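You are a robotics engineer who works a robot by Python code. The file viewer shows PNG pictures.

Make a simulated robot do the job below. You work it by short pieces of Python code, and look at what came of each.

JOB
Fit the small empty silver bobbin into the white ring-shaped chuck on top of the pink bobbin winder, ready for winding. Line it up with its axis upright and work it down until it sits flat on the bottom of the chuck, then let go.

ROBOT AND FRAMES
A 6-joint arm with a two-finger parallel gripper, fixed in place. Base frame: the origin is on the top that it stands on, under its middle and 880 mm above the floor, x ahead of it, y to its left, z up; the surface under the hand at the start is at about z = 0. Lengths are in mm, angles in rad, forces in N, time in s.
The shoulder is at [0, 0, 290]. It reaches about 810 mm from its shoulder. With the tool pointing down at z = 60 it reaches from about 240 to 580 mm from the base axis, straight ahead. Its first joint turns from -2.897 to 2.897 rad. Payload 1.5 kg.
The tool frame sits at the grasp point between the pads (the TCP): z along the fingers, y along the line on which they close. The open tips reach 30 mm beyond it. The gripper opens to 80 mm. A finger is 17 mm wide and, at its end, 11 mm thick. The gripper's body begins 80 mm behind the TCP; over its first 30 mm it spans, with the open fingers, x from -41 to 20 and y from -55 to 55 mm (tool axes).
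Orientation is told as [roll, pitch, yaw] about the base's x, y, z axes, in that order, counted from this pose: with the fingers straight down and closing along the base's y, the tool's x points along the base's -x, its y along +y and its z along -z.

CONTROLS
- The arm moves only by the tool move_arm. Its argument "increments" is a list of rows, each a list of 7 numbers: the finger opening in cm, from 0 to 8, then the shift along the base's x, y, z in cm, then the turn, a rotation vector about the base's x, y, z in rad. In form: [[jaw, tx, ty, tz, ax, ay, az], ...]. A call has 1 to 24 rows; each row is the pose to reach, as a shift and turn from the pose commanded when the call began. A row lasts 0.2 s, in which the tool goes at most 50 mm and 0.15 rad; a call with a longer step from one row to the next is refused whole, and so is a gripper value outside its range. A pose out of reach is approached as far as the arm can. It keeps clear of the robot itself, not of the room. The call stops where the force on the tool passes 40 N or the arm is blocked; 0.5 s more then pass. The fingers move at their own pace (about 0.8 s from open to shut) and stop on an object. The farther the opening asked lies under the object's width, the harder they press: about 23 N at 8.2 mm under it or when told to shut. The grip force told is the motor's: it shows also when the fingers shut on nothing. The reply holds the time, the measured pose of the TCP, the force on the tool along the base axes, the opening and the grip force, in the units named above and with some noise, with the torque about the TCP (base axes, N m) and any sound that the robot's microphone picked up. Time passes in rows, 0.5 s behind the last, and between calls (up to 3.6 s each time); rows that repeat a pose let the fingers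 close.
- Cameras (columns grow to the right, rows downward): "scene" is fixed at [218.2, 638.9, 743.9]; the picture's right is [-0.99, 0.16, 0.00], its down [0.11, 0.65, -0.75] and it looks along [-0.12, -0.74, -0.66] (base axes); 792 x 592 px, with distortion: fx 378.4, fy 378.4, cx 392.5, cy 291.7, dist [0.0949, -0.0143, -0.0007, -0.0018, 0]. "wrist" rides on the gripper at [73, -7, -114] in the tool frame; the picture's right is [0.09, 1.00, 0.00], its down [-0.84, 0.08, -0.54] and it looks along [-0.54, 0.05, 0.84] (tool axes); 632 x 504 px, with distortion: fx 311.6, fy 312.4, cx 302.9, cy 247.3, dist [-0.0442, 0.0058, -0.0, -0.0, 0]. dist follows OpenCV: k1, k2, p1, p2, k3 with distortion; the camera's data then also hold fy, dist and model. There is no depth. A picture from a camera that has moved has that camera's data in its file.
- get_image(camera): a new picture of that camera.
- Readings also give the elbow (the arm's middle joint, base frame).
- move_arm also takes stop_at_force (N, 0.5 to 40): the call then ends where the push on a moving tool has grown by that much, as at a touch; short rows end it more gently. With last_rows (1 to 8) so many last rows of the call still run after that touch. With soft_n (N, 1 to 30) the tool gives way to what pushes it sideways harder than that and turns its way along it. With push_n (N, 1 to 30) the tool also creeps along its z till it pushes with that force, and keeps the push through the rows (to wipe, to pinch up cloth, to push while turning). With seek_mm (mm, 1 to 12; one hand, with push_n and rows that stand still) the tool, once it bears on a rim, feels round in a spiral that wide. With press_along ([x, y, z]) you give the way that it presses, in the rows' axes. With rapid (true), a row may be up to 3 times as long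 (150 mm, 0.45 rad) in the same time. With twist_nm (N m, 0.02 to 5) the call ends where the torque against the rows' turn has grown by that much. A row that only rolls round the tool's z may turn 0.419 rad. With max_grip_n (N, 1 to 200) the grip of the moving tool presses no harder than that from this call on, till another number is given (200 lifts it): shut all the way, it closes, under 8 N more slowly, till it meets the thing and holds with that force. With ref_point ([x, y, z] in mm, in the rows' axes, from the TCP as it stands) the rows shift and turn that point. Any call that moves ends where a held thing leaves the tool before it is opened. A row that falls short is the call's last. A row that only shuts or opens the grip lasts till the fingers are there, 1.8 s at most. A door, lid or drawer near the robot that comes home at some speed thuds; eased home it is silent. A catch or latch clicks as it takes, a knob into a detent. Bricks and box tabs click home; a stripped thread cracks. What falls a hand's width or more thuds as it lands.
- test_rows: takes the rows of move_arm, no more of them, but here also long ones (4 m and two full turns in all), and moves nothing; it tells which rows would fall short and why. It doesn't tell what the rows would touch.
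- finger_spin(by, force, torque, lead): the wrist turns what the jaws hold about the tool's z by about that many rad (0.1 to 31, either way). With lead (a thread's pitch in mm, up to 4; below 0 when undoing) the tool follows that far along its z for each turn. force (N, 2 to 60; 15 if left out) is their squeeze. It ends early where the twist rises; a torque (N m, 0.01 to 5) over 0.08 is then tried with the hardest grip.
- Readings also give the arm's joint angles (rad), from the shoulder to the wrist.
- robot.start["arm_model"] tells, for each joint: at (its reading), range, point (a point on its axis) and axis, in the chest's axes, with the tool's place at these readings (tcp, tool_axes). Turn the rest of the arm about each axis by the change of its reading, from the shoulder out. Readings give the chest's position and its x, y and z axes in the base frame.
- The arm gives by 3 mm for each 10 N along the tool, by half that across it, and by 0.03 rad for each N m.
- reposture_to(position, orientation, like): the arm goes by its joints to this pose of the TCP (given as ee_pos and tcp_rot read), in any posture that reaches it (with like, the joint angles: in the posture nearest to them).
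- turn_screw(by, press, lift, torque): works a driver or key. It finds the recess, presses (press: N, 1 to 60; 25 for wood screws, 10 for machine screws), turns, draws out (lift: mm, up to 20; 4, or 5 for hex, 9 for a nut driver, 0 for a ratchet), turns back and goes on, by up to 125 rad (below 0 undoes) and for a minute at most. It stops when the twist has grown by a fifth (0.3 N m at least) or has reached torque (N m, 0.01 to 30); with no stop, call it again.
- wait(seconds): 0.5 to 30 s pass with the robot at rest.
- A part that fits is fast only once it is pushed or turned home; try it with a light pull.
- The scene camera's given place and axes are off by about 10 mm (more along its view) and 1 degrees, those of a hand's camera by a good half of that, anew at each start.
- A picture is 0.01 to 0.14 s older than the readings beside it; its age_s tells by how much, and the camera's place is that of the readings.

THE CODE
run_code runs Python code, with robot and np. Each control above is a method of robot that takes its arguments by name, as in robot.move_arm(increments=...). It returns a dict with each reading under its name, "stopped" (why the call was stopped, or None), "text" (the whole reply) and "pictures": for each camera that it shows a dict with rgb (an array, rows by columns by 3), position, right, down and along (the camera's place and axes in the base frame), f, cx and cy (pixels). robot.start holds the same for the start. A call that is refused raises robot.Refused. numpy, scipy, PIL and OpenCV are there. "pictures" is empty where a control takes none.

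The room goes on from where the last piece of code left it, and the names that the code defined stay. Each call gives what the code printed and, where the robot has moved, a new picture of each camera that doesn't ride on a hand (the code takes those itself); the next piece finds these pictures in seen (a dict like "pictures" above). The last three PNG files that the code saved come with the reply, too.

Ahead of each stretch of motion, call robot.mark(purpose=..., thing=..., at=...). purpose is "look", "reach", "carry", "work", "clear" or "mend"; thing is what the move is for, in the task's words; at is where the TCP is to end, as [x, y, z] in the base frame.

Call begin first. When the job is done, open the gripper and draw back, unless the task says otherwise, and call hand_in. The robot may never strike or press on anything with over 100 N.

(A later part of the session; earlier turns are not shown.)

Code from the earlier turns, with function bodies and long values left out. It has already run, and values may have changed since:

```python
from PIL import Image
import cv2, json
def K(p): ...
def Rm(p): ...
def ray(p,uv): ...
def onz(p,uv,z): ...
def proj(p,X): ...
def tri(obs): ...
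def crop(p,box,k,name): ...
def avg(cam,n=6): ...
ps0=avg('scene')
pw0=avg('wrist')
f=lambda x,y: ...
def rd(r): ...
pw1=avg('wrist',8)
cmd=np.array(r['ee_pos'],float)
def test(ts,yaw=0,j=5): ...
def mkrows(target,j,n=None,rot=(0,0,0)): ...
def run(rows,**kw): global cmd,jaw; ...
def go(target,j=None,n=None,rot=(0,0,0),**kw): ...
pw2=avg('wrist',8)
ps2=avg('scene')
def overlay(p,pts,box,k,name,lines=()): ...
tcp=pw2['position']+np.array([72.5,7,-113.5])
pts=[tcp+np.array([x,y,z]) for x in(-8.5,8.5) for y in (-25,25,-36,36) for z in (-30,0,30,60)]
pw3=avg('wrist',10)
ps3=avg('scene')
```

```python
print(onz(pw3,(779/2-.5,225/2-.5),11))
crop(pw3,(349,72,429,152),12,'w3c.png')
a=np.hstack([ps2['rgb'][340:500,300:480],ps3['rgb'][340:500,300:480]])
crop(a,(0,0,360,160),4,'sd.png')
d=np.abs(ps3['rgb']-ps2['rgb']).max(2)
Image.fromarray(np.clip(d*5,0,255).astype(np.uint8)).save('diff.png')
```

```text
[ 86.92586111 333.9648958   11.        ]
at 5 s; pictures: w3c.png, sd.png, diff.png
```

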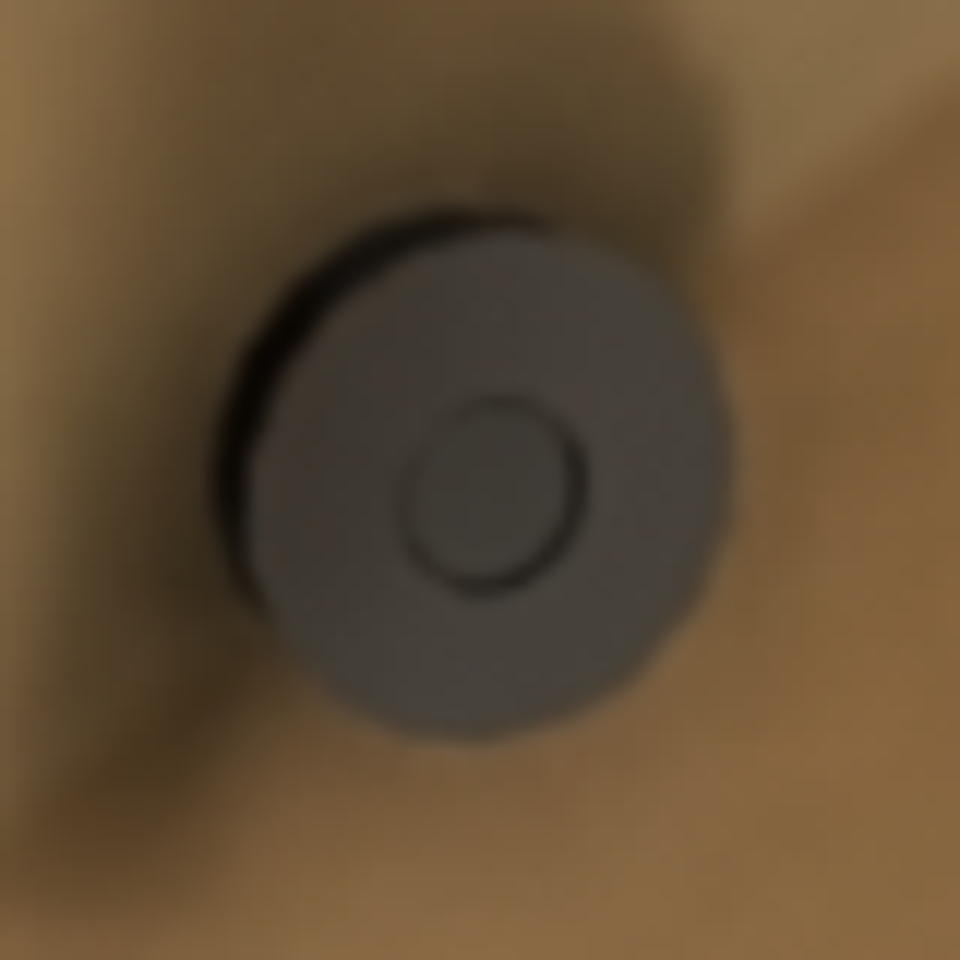

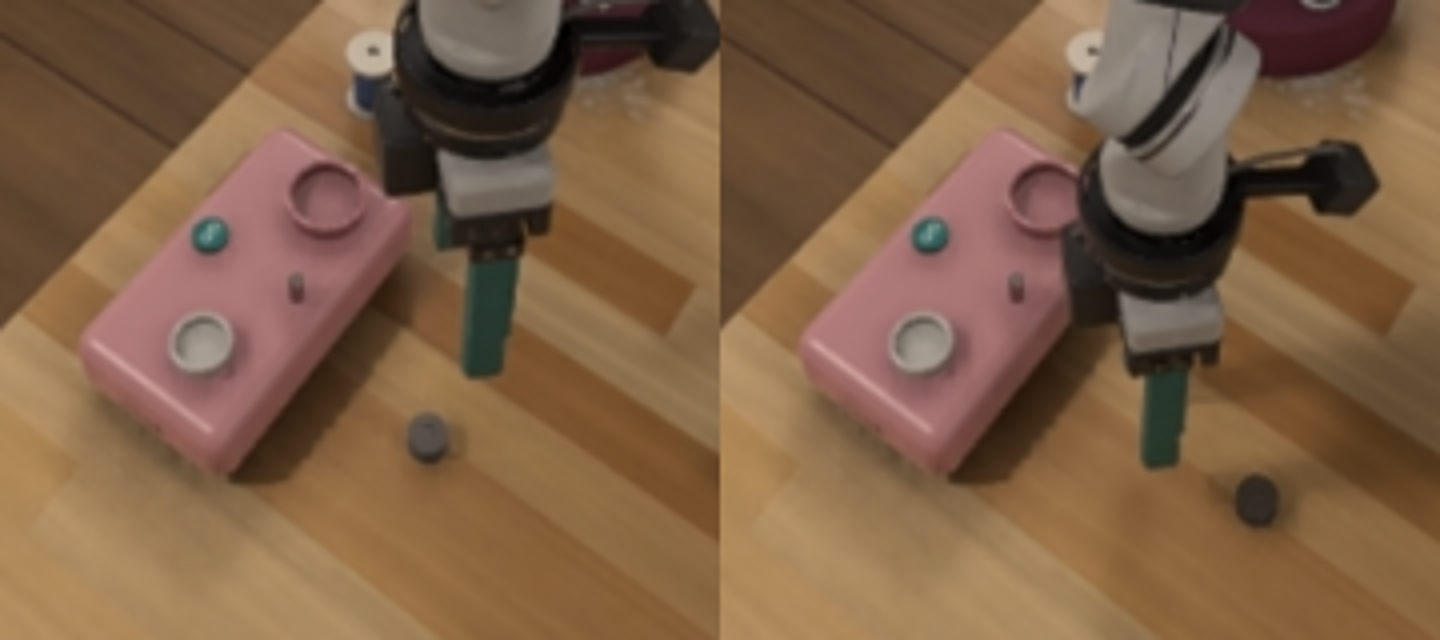

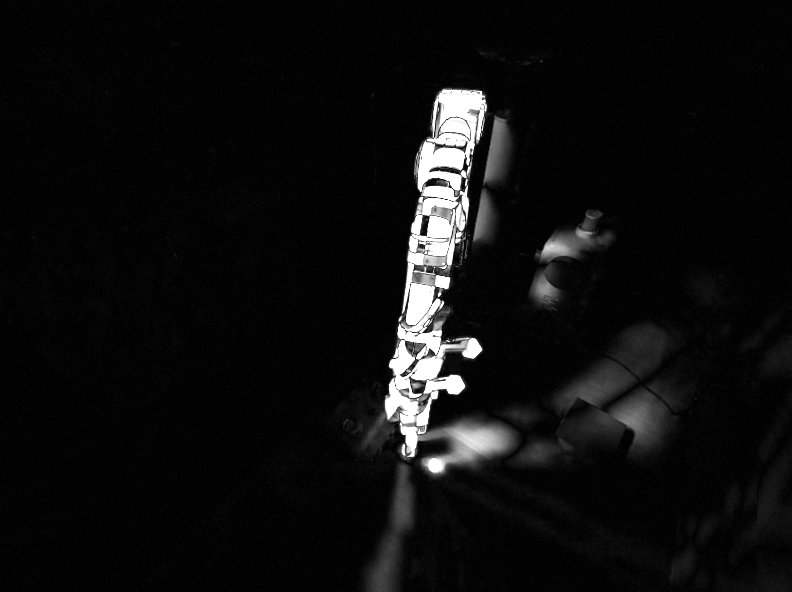

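```python
from scipy.optimize import least_squares
from scipy.spatial.transform import Rotation as Ro
from scipy.ndimage import map_coordinates, gaussian_filter
def gray(p): return p['rgb']@np.array([.3,.59,.11])
def woodmask(p,wrist=True):
    hsv=cv2.cvtColor(np.clip(p['rgb'],0,255).astype(np.uint8),cv2.COLOR_RGB2HSV)
    m=((hsv[...,0]>=11)&(hsv[...,0]<=24)&(hsv[...,1]>55)&(hsv[...,2]>70)).astype(np.uint8)
    if wrist: m[375:]=0
    return cv2.erode(m,np.ones((7,7),np.uint8),borderValue=0)
X0,Y0,RES=-80,80,1.0
gx,gy=np.meshgrid(X0+np.arange(460)*RES,Y0+np.arange(560)*RES,indexing='ij')
G=np.stack([gx.ravel(),gy.ravel(),0*gx.ravel()],1)
def rect(p,wrist=True):
    uv=proj(p,G).astype(np.float32).reshape(*gx.shape,2)
    g=cv2.remap(np.log(p['rgb'][...,2]+p['rgb'][...,1]+5).astype(np.float32),uv[...,0],uv[...,1],cv2.INTER_CUBIC)
    m=cv2.remap(woodmask(p,wrist),uv[...,0],uv[...,1],cv2.INTER_NEAREST)
    m[(gy<(gx-175)*1.25+90+15)]=0
    return g,m
R_=[rect(p) for p in (pw0,pw1,pw2,pw3)]+[rect(ps0,False)]
def hp(g,m,s=1.2):
    m=m.astype(float); f=lambda s:gaussian_filter(g*m,s)/(gaussian_filter(m,s)+1e-6)
    return ((f(s)-f(6))*m).astype(np.float32)
H=[hp(*x) for x in R_]
Image.fromarray(np.clip(128+1500*np.vstack([np.hstack([H[0],H[2]]),np.hstack([H[3],H[4]])]),0,255).astype(np.uint8)).save('rect.png')
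a=np.vstack([p['rgb'][178:248,200:420] for p in (pw0,pw2,pw3)])
crop((a/255)**0.6*255,(0,0,220,210),6,'fing.png')
```

```text
at 5 s; pictures: rect.png, fing.png
```

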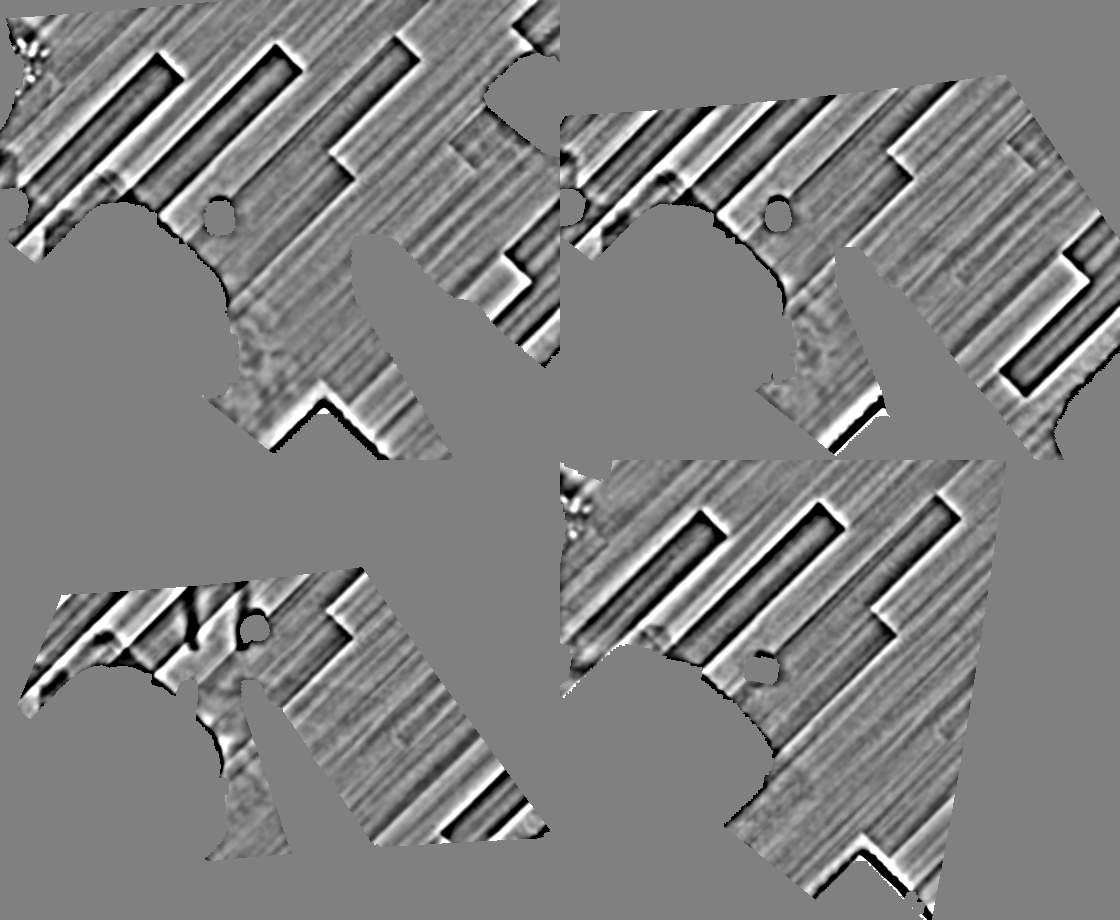

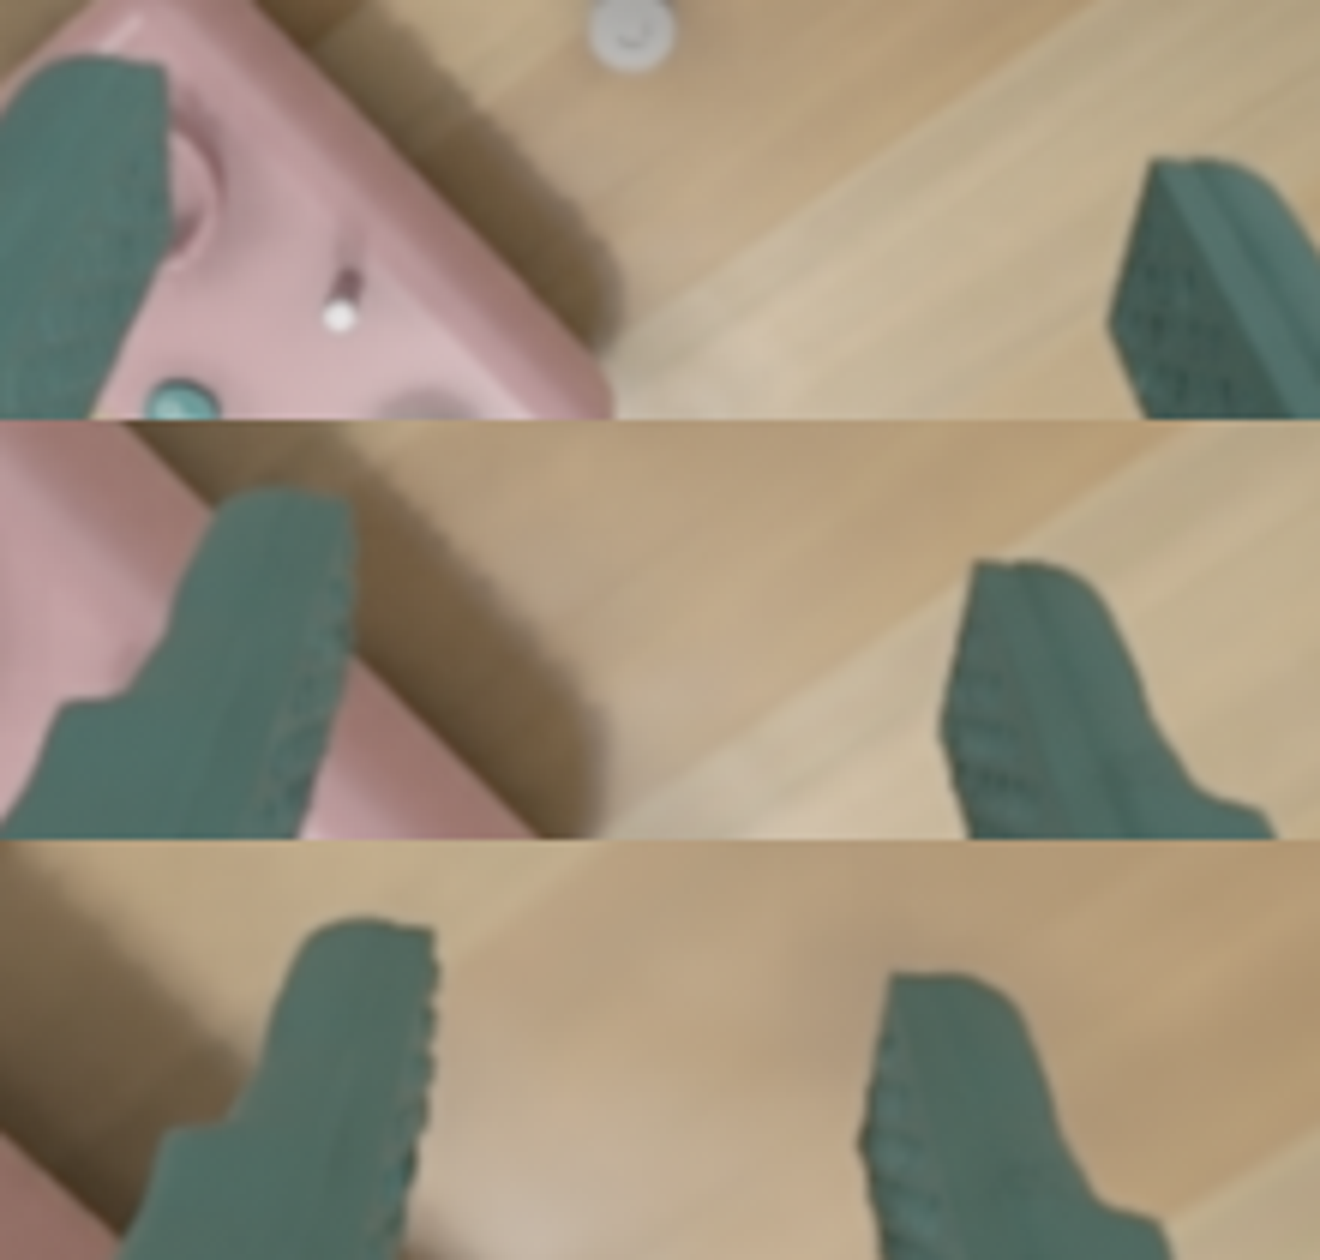

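```python
def nominal_mount():
    R=Rm(dict(right=[-0.0915,0.9958,-0.001],down=[0.8374,0.0775,0.5412],along=[0.539,0.049,-0.841]))
    return R
OFF=np.array([-72.6,-7.0,113.7])   # nominal camera offset from TCP (base axes, zero rot)
def cor(p,rv,dt):
    R=Ro.from_rotvec(rv).as_matrix()@Rm(p); q=dict(p)
    q['right'],q['down'],q['along']=R.T; q['position']=np.array(p['position'])+dt; return q
def extra(m):
    m=cv2.erode(m,np.ones((11,11),np.uint8)).copy()
    m[(gx>290)&(gy<490)]=0
    m[np.hypot(gx-128,gy-293)<30]=0; m[np.hypot(gx-84,gy-334)<28]=0
    m[(gy<150)]=0
    return m
def imgH(p,wrist,s):
    g=np.log(p['rgb'][...,2]+p['rgb'][...,1]+5); return g
def align(Ha,ma,Hb,mb,init=None):
    W=np.eye(3,dtype=np.float32) if init is None else init.astype(np.float32)
    ii,jj=np.nonzero(ma[::2,::2]); ii=ii*2.; jj=jj*2.
    c=np.array([jj.mean(),ii.mean()]); x=(jj-c[0])/200; y=(ii-c[1])/200
    def warp(t,x,y):
        w=1+(t[6]*x+t[7]*y)/200
        return (x*200+t[0]+t[2]*x+t[3]*y)/w+c[0],(y*200+t[1]+t[4]*x+t[5]*y)/w+c[1]
    t=np.zeros(8); t[:2]=W[:2,2]
    for s in (3,1.5,0.01):
        A=gaussian_filter(Ha,s);B=gaussian_filter(Hb,s)
        u,v=warp(t,x,y); ok=map_coordinates(mb,[v,u],order=0)>0
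        a=A[ii.astype(int),jj.astype(int)][ok]
        def f(t):
            u,v=warp(t,x[ok],y[ok]); return map_coordinates(B.astype(float),[v,u],order=1)-a
        o=least_squares(f,t+1e-3,loss='cauchy',f_scale=0.005); t=o.x
    # informative points
    gm=gaussian_filter(np.abs(Ha),2)[ii.astype(int),jj.astype(int)][ok]
    rng=np.random.default_rng(0); k=rng.choice(ok.sum(),40,p=gm/gm.sum(),replace=False)
    u,v=warp(t,x[ok][k],y[ok][k])
    P=lambda u,v:np.stack([X0+v*RES,Y0+u*RES,0*u],1)
    print(np.round(t,2),ok.sum(),np.corrcoef(a,o.fun+a)[0,1])
    return P(jj[ok][k],ii[ok][k]),P(u,v)
views=[pw0,pw1,pw2,pw3,ps0]
M=[extra(x[1]) for x in R_]
M[3][(gx<125)&(gy>255)&(gy<335)]=0
pairs=[]
for a,b in [(0,1),(0,2),(1,2),(2,3),(1,3),(0,4),(2,4)]:
    init=None if b!=4 else np.array([[1,0,-17],[0,1,-3],[0,0,1]])
    Pa,Pb=align(H[a],M[a],H[b],M[b],init)
    pairs.append((a,b,proj(views[a],Pa),proj(views[b],Pb)))
def onzN(p,uv,z=0):
    n=cv2.undistortPoints(np.array(uv,float).reshape(-1,1,2),K(p),np.array(p['dist'],float))[:,0]
    d=np.c_[n,np.ones(len(n))]@Rm(p).T; o=np.array(p['position']); return o+d*((z-o[2])/d[:,2])[:,None]
F=lambda x,y,i:(200+x/6-.5,178+(y-420*i)/6-.5)
# (opening, side, near/far, uv)
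fobs=[(80,-1,-1,F(165,66,0)),(80,1,-1,F(1152,157,0)),(80,1,1,F(1107,322,0)),
      (50,-1,-1,F(352,498,1)),(50,1,-1,F(975,560,1)),(50,1,1,F(938,728,1)),
      (36.2,-1,-1,F(436,929,2)),(36.2,1,-1,F(890,972,2)),(36.2,1,1,F(858,1142,2))]
Rn=nominal_mount(); pn=dict(pw0); pn['right'],pn['down'],pn['along']=Rn.T; pn['position']=OFF
def build(x):
    V=[cor(views[i],x[0:3]+x[14+6*i:17+6*i],x[3:6]+x[17+6*i:20+6*i]) for i in range(4)]
    V.append(cor(ps0,x[6:9],x[9:12])); return V
def res(x):
    V=build(x); r=[]
    for a,b,ua,ub in pairs: r.append(((onzN(V[a],ua,x[13])-onzN(V[b],ub,x[13]))[:,:2]/0.6).ravel())
    q=cor(pn,x[0:3],x[3:6])
    for w,s,nf,uv in fobs: r.append((proj(q,[nf*(8.5+x[12]),s*w/2,-30])[0]-uv)/0.5)
    r+= [x[0:3]/0.01,x[3:6]/5,x[6:9]/0.02,x[9:12]/12,[x[12]/1,x[13]/2]]
    for i in range(4): r+=[x[14+6*i:17+6*i]/0.002,x[17+6*i:20+6*i]/0.6]
    return np.concatenate(r)
o=least_squares(res,np.zeros(38),x_scale='jac'); x=o.x
np.set_printoptions(precision=4,suppress=True,linewidth=160)
sd=np.sqrt(np.diag(np.linalg.inv(o.jac.T@o.jac)))
print(o.cost); print(x[:14]); print(sd[:14]); print(x[14:].reshape(4,6)); print(o.fun[560:578]*.5)
V=build(x); xcal=x.copy()
print('bobbin old',tri([(V[4],f(749,826)),(V[0],(180+877/7-.5,150+231/7-.5)),(V[2],(190+567/5-.5,130+162/5-.5))]))
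print('chuck',tri([(V[4],f(353,669)),(V[0],(180+635/7-.5,150+751/7-.5))]))
print('bobbin new',onz(V[3],(349+491/12-.5,72+490/12-.5),11+x[13]))
```

```text
[-0.63 -0.62 -0.27 -0.19  0.1  -0.26 -0.    0.06] 28642 0.9949348318321877
[-1.81 -0.57 -0.02 -0.39 -0.13 -0.16 -0.27 -0.28] 17102 0.9872419582680975
[-1.34  0.2   0.34  0.01 -0.24 -0.09 -0.31 -0.28] 19397 0.9892221350393261
[-0.21  0.19  2.95  0.26  0.24  2.04 -1.07 -0.23] 11291 0.9815710713193045
[-1.67 -0.44  2.85  0.39 -0.24  1.69 -1.24 -0.6 ] 9345 0.9699396028431936
[-18.    -3.21  -2.79  -0.62   0.36  -2.79   1.69   0.31] 22228 0.9785129871644869
[-16.71  -3.68  -3.92  -0.2    0.17  -3.35   1.94   0.51] 13020 0.9584926584990644
14.217441081281176
[-0.0105  0.0018  0.0024  5.3229 -0.6279 -4.2137  0.0114 -0.0046  0.0051  2.7082  5.0079  5.3001 -0.6559 -2.3075]
[0.0016 0.0016 0.003  0.3229 0.3168 0.4189 0.0019 0.0026 0.0032 2.475  1.7176 1.6409 0.1114 0.9189]
[[-0.0011  0.0003 -0.0007  0.129   0.1116 -0.3602]
 [-0.0002 -0.0006  0.0002  0.2187 -0.18    0.0313]
 [ 0.001  -0.0001  0.0004 -0.4206 -0.4984  0.5967]
 [-0.0001  0.0005 -0.0001  0.0661  0.5542 -0.0734]]
[-0.0775 -0.2413  0.2831 -0.1092  0.3405  0.2621  0.1469  0.5722 -0.4624 -0.1793 -0.22    0.0035  0.5471  0.0452 -0.3439 -0.1798 -0.2197 -0.1936]
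bobbin old (array([137.8068, 293.8278,   9.3752]), [np.float64(0.32908782243887547), np.float64(0.08754084284293723), np.float64(0.39844701836809976)])
chuck (array([243.9374, 251.9238,  51.2595]), [np.float64(0.21045092933812226), np.float64(0.21045092933817267)])
bobbin new [ 91.6197 331.7273   8.6925]
at 5 s; pictures: none, as the robot has not moved
```

```python
def circ(c,r,n=60):
    a=np.linspace(0,2*np.pi,n); return np.array(c)+np.stack([r*np.cos(a),r*np.sin(a),0*a],1)
def patch(p,c,z,half=22,k=10):
    a=np.arange(-half,half,1/k); xx,yy=np.meshgrid(c[0]+a,c[1]+a,indexing='ij')
    uv=proj(p,np.stack([xx.ravel(),yy.ravel(),z+0*xx.ravel()],1)).astype(np.float32).reshape(*xx.shape,2)
    return np.clip(cv2.remap(p['rgb'].astype(np.float32),uv[...,0],uv[...,1],cv2.INTER_LANCZOS4),0,255).astype(np.uint8)
ch=np.array([243.9,251.9,51.3])
ims=[patch(V[i],ch,ch[2],25,12) for i in (0,1,2,4)]
Image.fromarray(np.vstack([np.hstack(ims[:2]),np.hstack(ims[2:])])).save('ch.png')
for i in (0,1,2,4):
    d=ch-V[i]['position']; print(i,d[:2]/-d[2])
b0=np.array([137.8,293.8,9.4]); b1=np.array([91.5,331.6,9.4])
ims=[patch(V[2],b0,9.4,20,15),patch(V[3],b1,9.4,20,15),patch(V[4],b0,9.4,20,15),patch(cor(ps3,x[6:9],x[9:12]),b1,9.4,20,15)]
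ims=[(255*(i/255)**.6).astype(np.uint8) for i in ims]
Image.fromarray(np.vstack([np.hstack(ims[:2]),np.hstack(ims[2:])])).save('bb.png')
for i,b in ((2,b0),(3,b1),(4,b0),(4,b1)):
    d=b-V[i]['position']; print(i,d[:2]/-d[2])
```

```text
0 [ 0.6962 -0.0731]
1 [ 0.7226 -0.0845]
2 [ 0.8466 -0.1682]
4 [ 0.0329 -0.5617]
2 [0.3117 0.0167]
3 [0.1331 0.2623]
4 [-0.1123 -0.4732]
4 [-0.1749 -0.4222]
at 5 s; pictures: ch.png, bb.png
```

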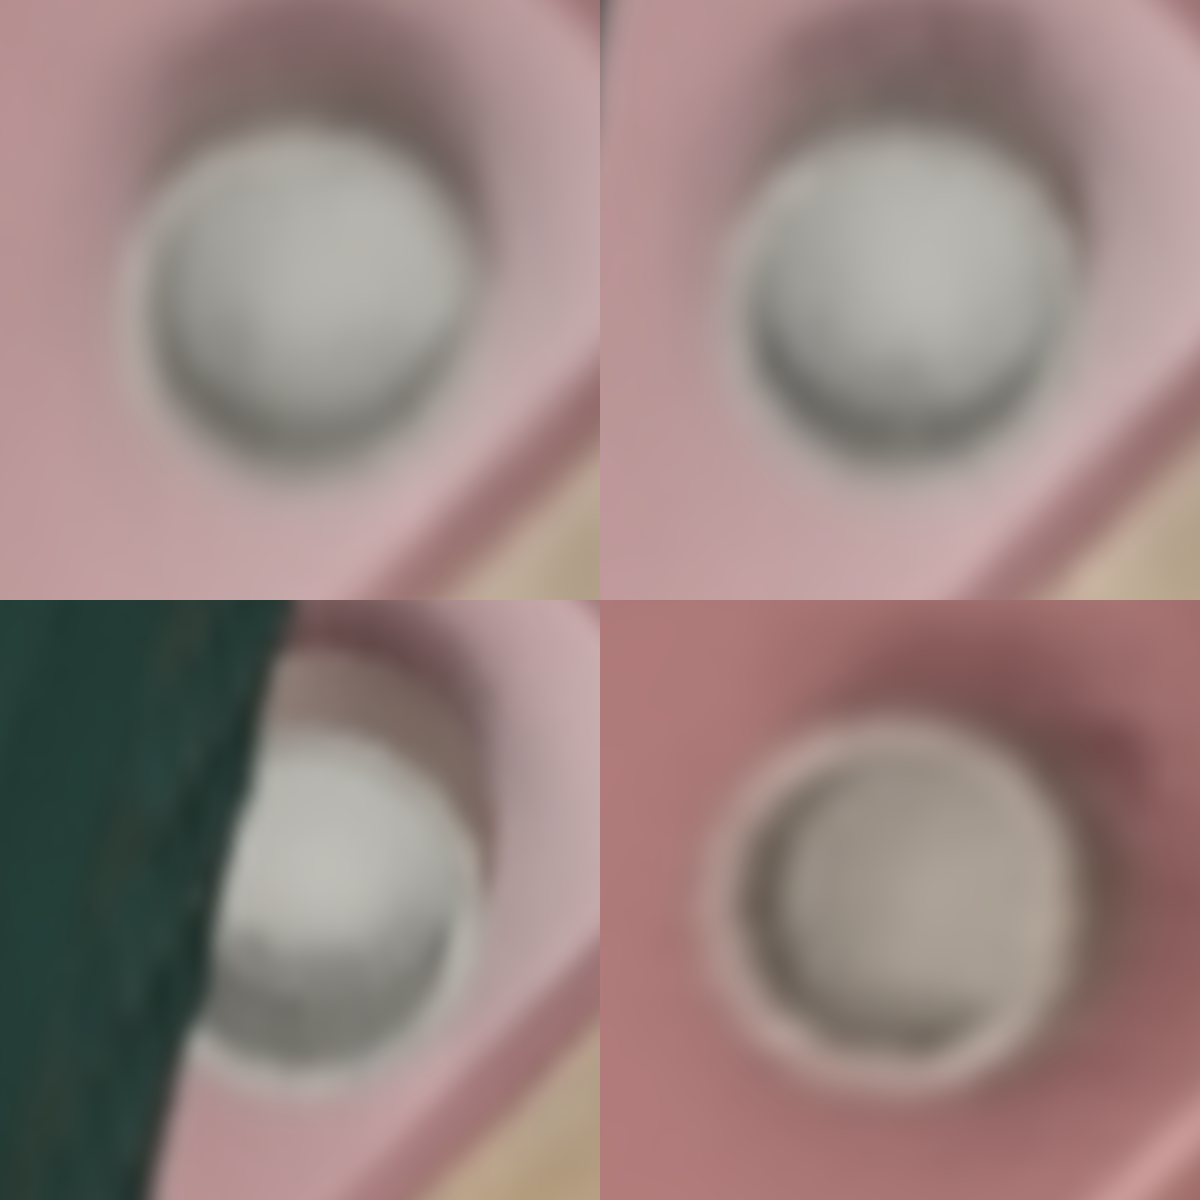

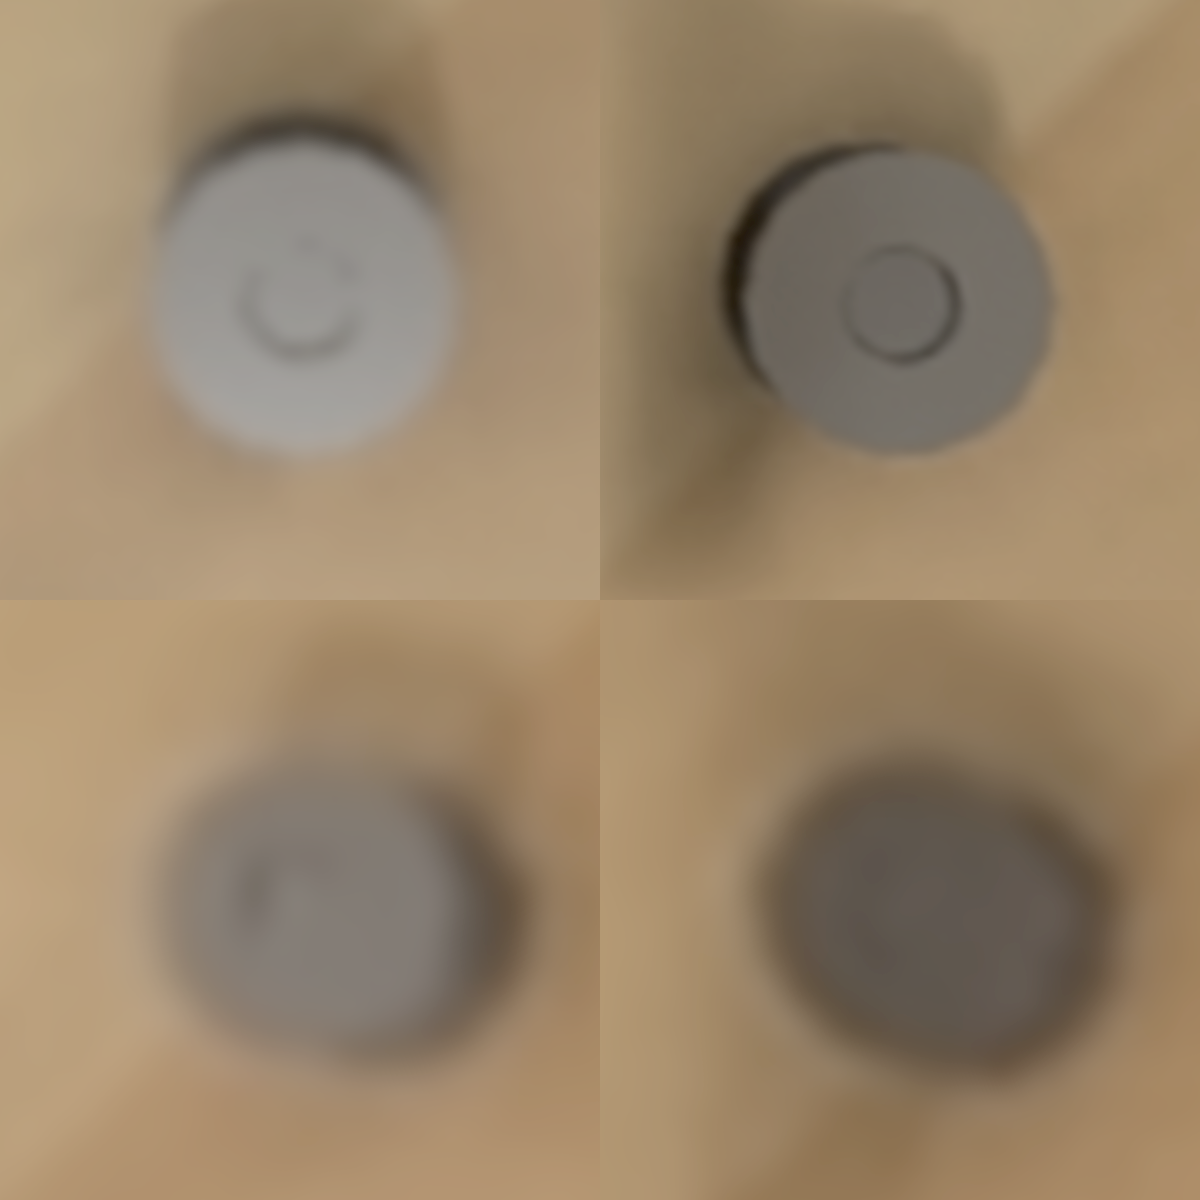

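```python
def bez(ctrl,j,n):
    P=[cmd.copy()]+[np.array(c,float) for c in ctrl]; rows=[]
    for i in range(1,n+1):
        s=i/n; s=s*s*(3-2*s); Q=list(P)
        while len(Q)>1: Q=[a*(1-s)+b*s for a,b in zip(Q[:-1],Q[1:])]
        rows.append([float(v) for v in [j/10,*((Q[0]-cmd)/10),0,0,0]])
    return rows
robot.mark(purpose='reach',thing='silver bobbin',at=[91.5,331.7,36])
r4=run(bez([[91.5,331.7,68],[91.5,331.7,47]],36,6))
def W(n=8):
    p=avg('wrist',n); return p,cor(p,xcal[:3],xcal[3:6])
def S(n=6): return cor(avg('scene',n),xcal[6:9],xcal[9:12])
pw4,v4=W(); s4=S()
print(pw4['position']-OFF)
crop(pw4,(240,140,380,260),8,'w4c.png')
Image.fromarray((255*(patch(v4,b1,9.4,20,20)/255)**.6).astype(np.uint8)).save('b4.png')
```

```text
t: 6.2
ee_pos: [91.3, 329.3, 48.0]
tcp_rot: [-0.002, 0.001, 0.0]
wrist_force: [0.1, -1.5, 0.5]
wrist_torque: [0.01, -0.03, -0.01]
gripper_width: 36.4
gripper_force: 0.0
joint angles: [-1.3, 0.627, 0.0, 2.093, -0.122, 0.49, 1.175]
elbow: [53.9, 193.6, 513.3]
joints allow a turn about the tool's z of: [1.745, -4.189]
chest position: [0.6, 0.8, 290.6]
chest axes: [[1.0, 0.0, 0.0], [0.0, 1.0, 0.0], [0.0, 0.0, 1.0]]
[ 91.6 329.7  47.3]
at 6 s; pictures: scene, w4c.png, b4.png
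```

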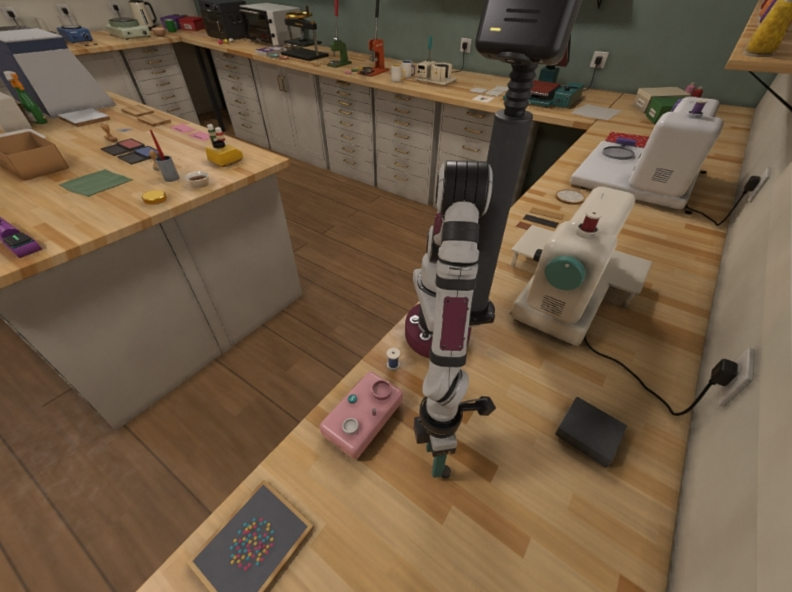

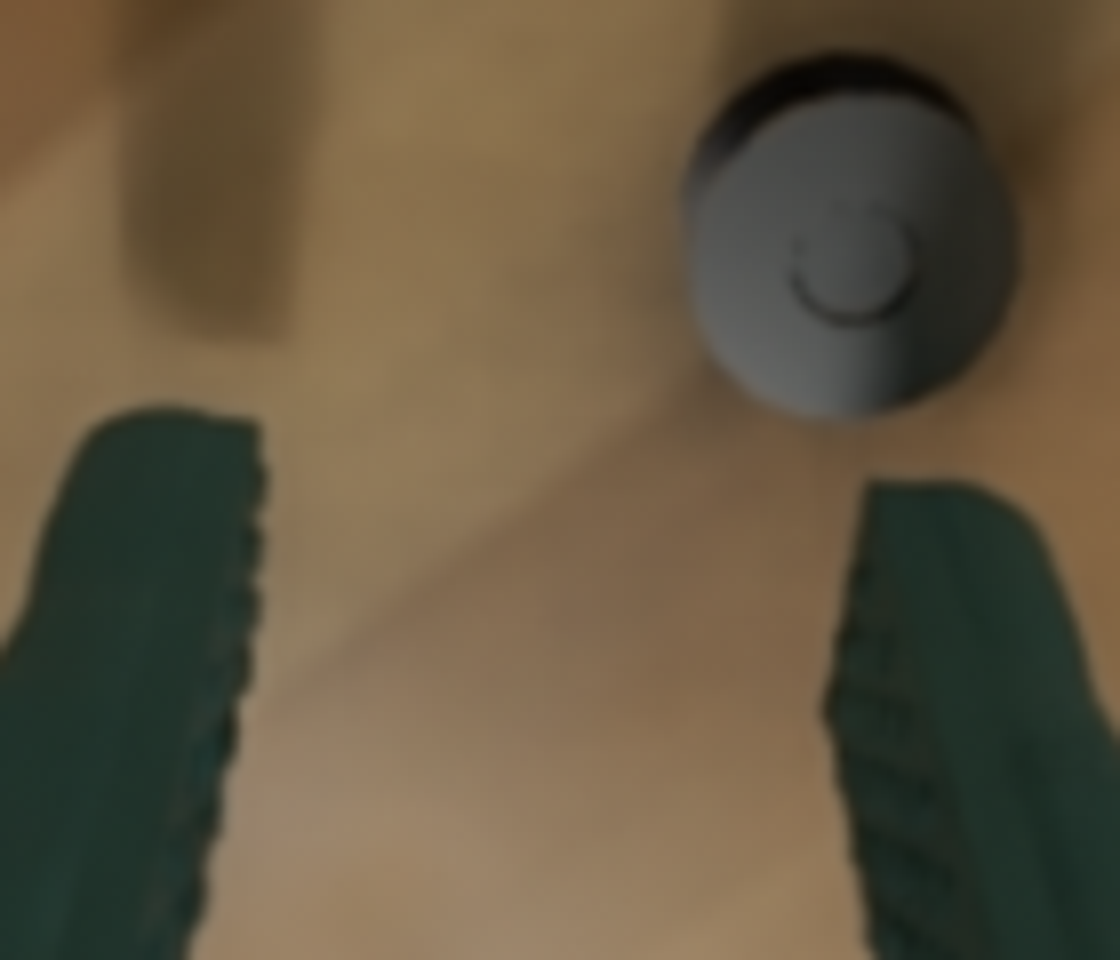

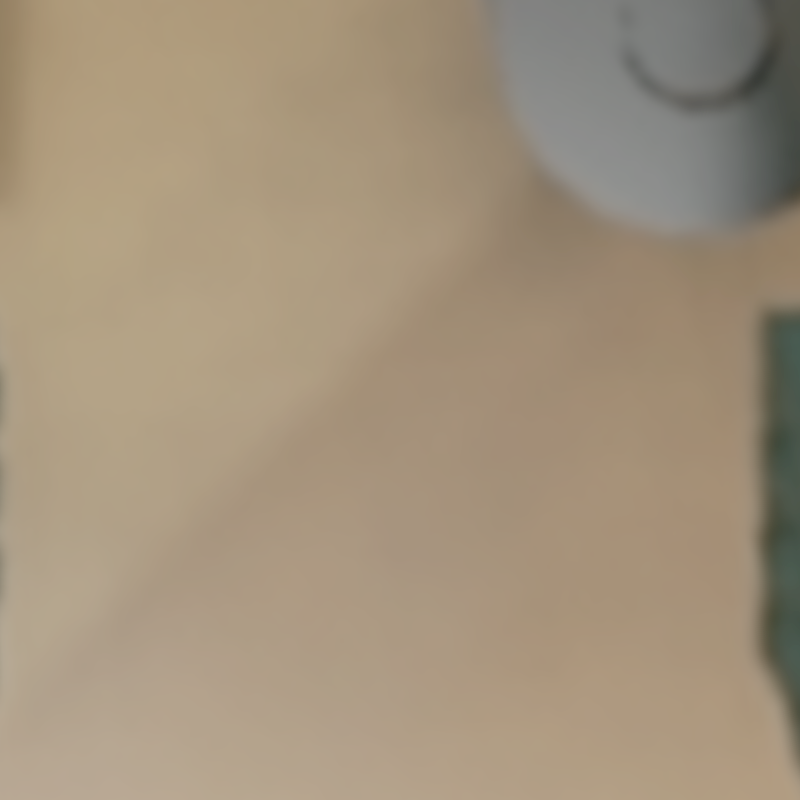

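```python
r=robot.wait(seconds=0.5); rd(r)
pw5,v5=W(); print(pw5['position']-OFF)
b2=np.array([73,346.6,9.4])
ims=[(255*(patch(v,b2,9.4,20,15)/255)**.6).astype(np.uint8) for v in (v4,v5)]
Image.fromarray(np.hstack(ims)).save('b5.png')
def fitcirc(p,c,r,span=1.5,ang=None,it=3):
    c=np.array(c,float)
    for _ in range(it):
        A=np.radians(np.arange(0,360,4) if ang is None else ang); rr=r+np.linspace(-span,span,61); pts=[]
        for a in A:
            P=c+np.outer(rr,[np.cos(a),np.sin(a),0]); uv=proj(p,P)
            I=np.stack([map_coordinates(p['rgb'][...,k],[uv[:,1],uv[:,0]],order=1) for k in range(3)],1)
            g=np.linalg.norm(gaussian_filter(I,(3,0),order=(1,0),mode='nearest'),axis=1); pts.append(P[np.argmax(g),:2])
        pts=np.array(pts)
        o=least_squares(lambda t:np.linalg.norm(pts-t[:2],axis=1)-t[2],[c[0],c[1],r],loss='cauchy',f_scale=0.1)
        c[:2]=o.x[:2]; r=o.x[2]; span=max(span*.6,.6)
    return c,r,np.median(np.abs(o.fun))
for v,b in ((V[2],b0),(V[3],b1),(v4,b2),(v5,b2)): print(fitcirc(v,b,10.25,1.0))
```

```text
{'t': 6.7, 'ee_pos': [91.4, 329.2, 48.2], 'tcp_rot': [0.0, 0.001, 0.0], 'wrist_force': [0.3, -1.9, -0.1], 'wrist_torque': [-0.02, -0.01, -0.01], 'gripper_width': 36.4, 'gripper_force': 0.1, 'stopped': None}
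[ 91.8 329.6  47.4]
(array([137.7603, 293.9821,   9.4   ]), np.float64(10.251591317379024), np.float64(0.1146152778887064))
(array([ 91.7202, 331.6258,   9.4   ]), np.float64(10.209833850323783), np.float64(0.08596226980669641))
(array([ 72.9327, 346.4646,   9.4   ]), np.float64(10.20366897169069), np.float64(0.07998199728867661))
(array([ 73.0133, 346.3739,   9.4   ]), np.float64(10.199420570719228), np.float64(0.09353403394010851))
at 7 s; pictures: scene, b5.png
```

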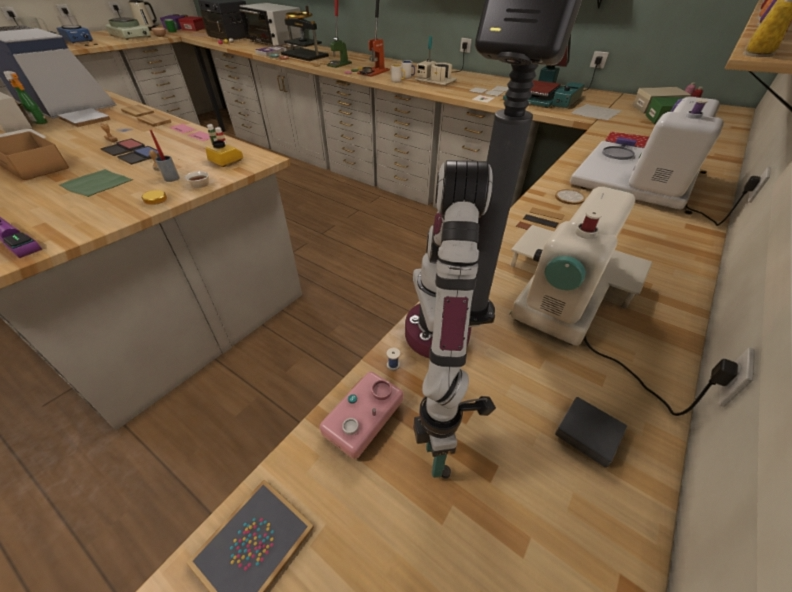

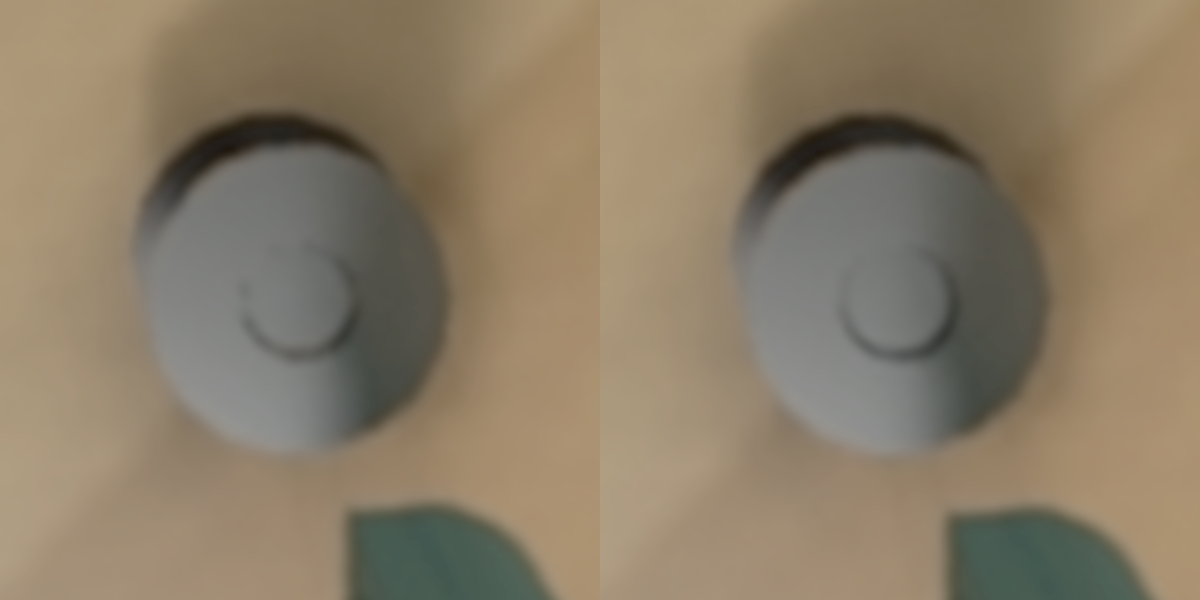

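```python
robot.mark(purpose='reach',thing='silver bobbin',at=[73,346.4,36])
r6=run(bez([[72.9,348.4,47],[72.9,348.4,46],[72.9,348.4,35.3]],36,5))
pw6,v6=W(); t6=pw6['position']-OFF; print(t6)
c,rr,e=fitcirc(v6,b2,10.2,1.0); print(c,rr,e,c-t6)
crop(pw6,(240,150,380,270),8,'w6c.png')
```

```text
t: 7.9
ee_pos: [73.0, 346.7, 34.0]
tcp_rot: [-0.002, 0.001, 0.0]
wrist_force: [-0.2, 1.1, -0.8]
wrist_torque: [-0.01, 0.01, 0.02]
gripper_width: 36.4
gripper_force: 0.0
joint angles: [-1.361, 0.682, 0.0, 2.039, -0.122, 0.489, 1.236]
elbow: [43.0, 205.8, 504.1]
joints allow a turn about the tool's z of: [1.745, -4.189]
chest position: [0.6, 0.8, 290.6]
chest axes: [[1.0, 0.0, 0.0], [0.0, 1.0, 0.0], [0.0, 0.0, 1.0]]
[ 74.  346.2  35.5]
[ 73.248  346.6333   9.4   ] 10.18556330762363 0.08424699706939442 [ -0.752    0.4333 -26.1   ]
at 8 s; pictures: scene, w6c.png
```

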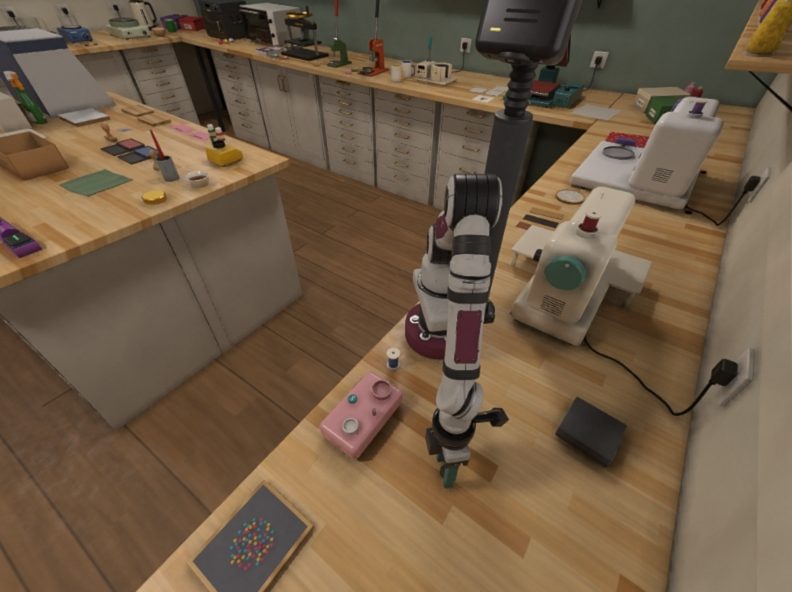

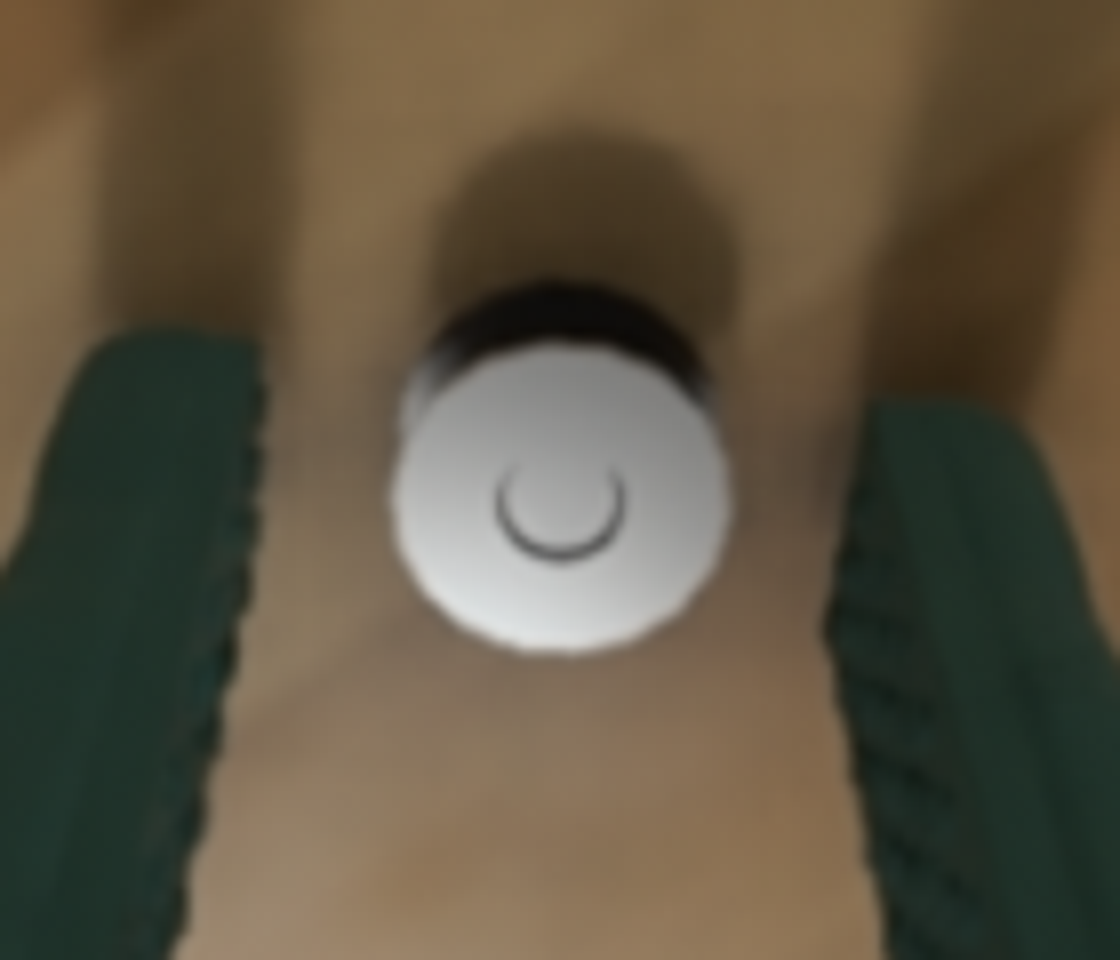

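```python
r7=run([[0,0,0,0,0,0,0]],max_grip_n=20)
pw7,v7=W(); t7=pw7['position']-OFF; print(t7)
angs=np.r_[np.arange(-55,56,3),np.arange(125,236,3)]
c,rr,e=fitcirc(v7,b2,10.2,1.0,ang=angs); print(c,rr,e,c-t7)
crop(pw7,(260,160,360,260),10,'w7c.png')
```

```text
t: 9.1
ee_pos: [73.0, 346.7, 34.1]
tcp_rot: [-0.002, 0.001, 0.0]
wrist_force: [-0.9, 0.7, -0.2]
mean force: [-0.01, -0.27, 0.28]
wrist_torque: [-0.01, -0.02, -0.01]
gripper_width: 18.8
gripper_force: 17.5
joint angles: [-1.361, 0.682, 0.0, 2.039, -0.122, 0.487, 1.236]
elbow: [43.0, 205.8, 504.1]
joints allow a turn about the tool's z of: [1.745, -4.189]
chest position: [0.6, 0.8, 290.6]
chest axes: [[1.0, 0.0, 0.0], [0.0, 1.0, 0.0], [0.0, 0.0, 1.0]]
[ 74.  346.2  35.5]
[ 73.1651 346.2619   9.4   ] 10.243968138977253 0.07152081033509194 [ -0.8349   0.0619 -26.1   ]
at 9 s; pictures: scene, w7c.png
```

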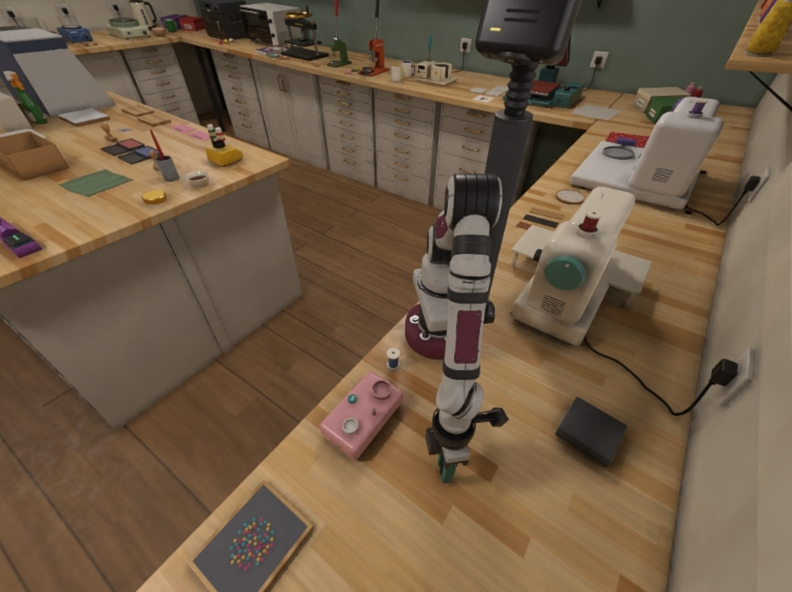

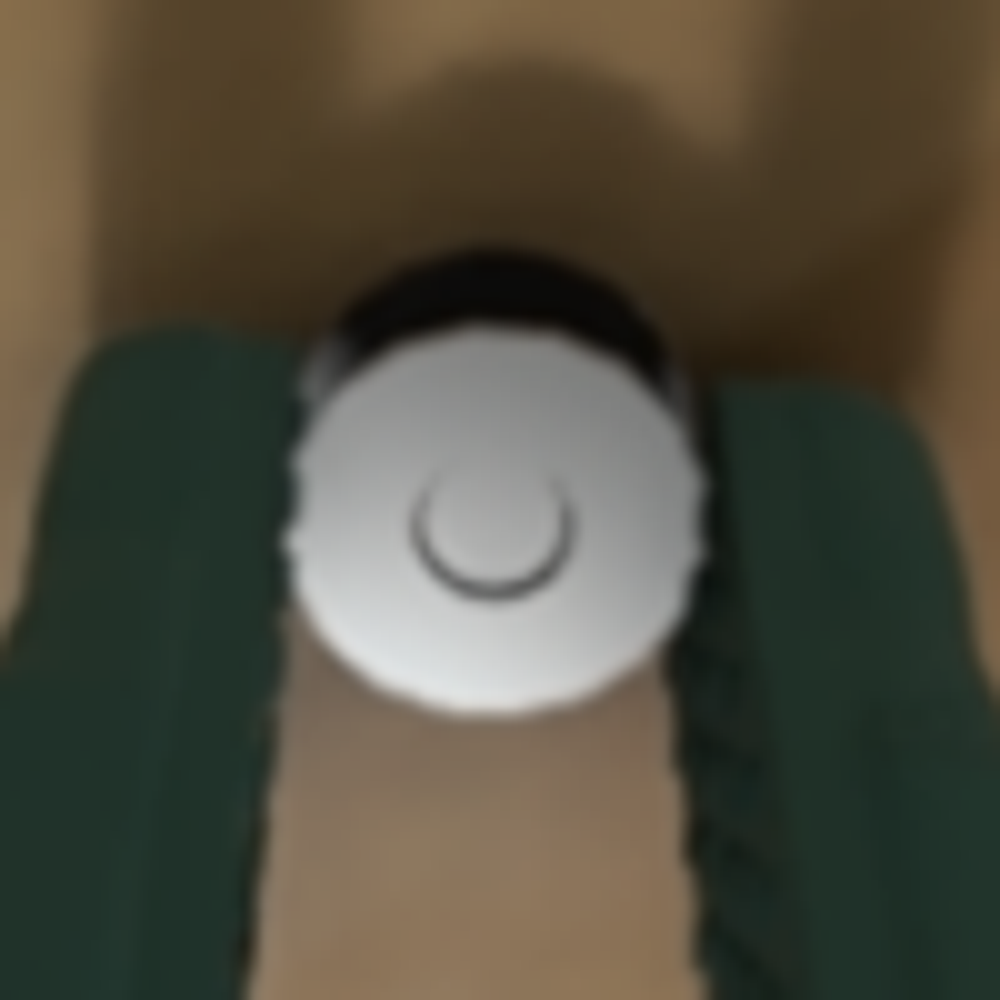

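```python
boff=c-t7
robot.mark(purpose='carry',thing='silver bobbin',at=[244.7,252,83])
r8=run(bez([[73,348,110],[170,295,145],[244.2,253.3,132]],0,12))
pw8,v8=W(); t8=pw8['position']-OFF; print(t8); s8=S()
c,rr,e=fitcirc(v8,t8+boff,10.2,1.0,ang=angs); print(c,rr,e,c-t8)
crop(pw8,(240,110,380,250),8,'w8c.png')
Image.fromarray(patch(v8,ch,ch[2],25,18)).save('ch8.png')
```

```text
t: 11.9
ee_pos: [243.7, 251.1, 132.7]
tcp_rot: [-0.002, 0.001, 0.0]
wrist_force: [-0.8, -0.1, -0.1]
wrist_torque: [-0.04, 0.02, 0.01]
gripper_width: 18.8
gripper_force: 17.8
joint angles: [-0.799, 0.412, 0.0, 2.032, -0.211, 0.813, 0.586]
elbow: [104.5, 104.6, 554.3]
joints allow a turn about the tool's z of: [2.443, -3.491]
chest position: [0.6, 0.8, 290.6]
chest axes: [[1.0, 0.0, 0.0], [0.0, 1.0, 0.0], [0.0, 0.0, 1.0]]
[244.6 250.5 132.2]
[243.6243 250.6789 106.1   ] 10.284053210765117 0.07983826291760909 [ -0.9757   0.1789 -26.1   ]
at 12 s; pictures: scene, w8c.png, ch8.png
```

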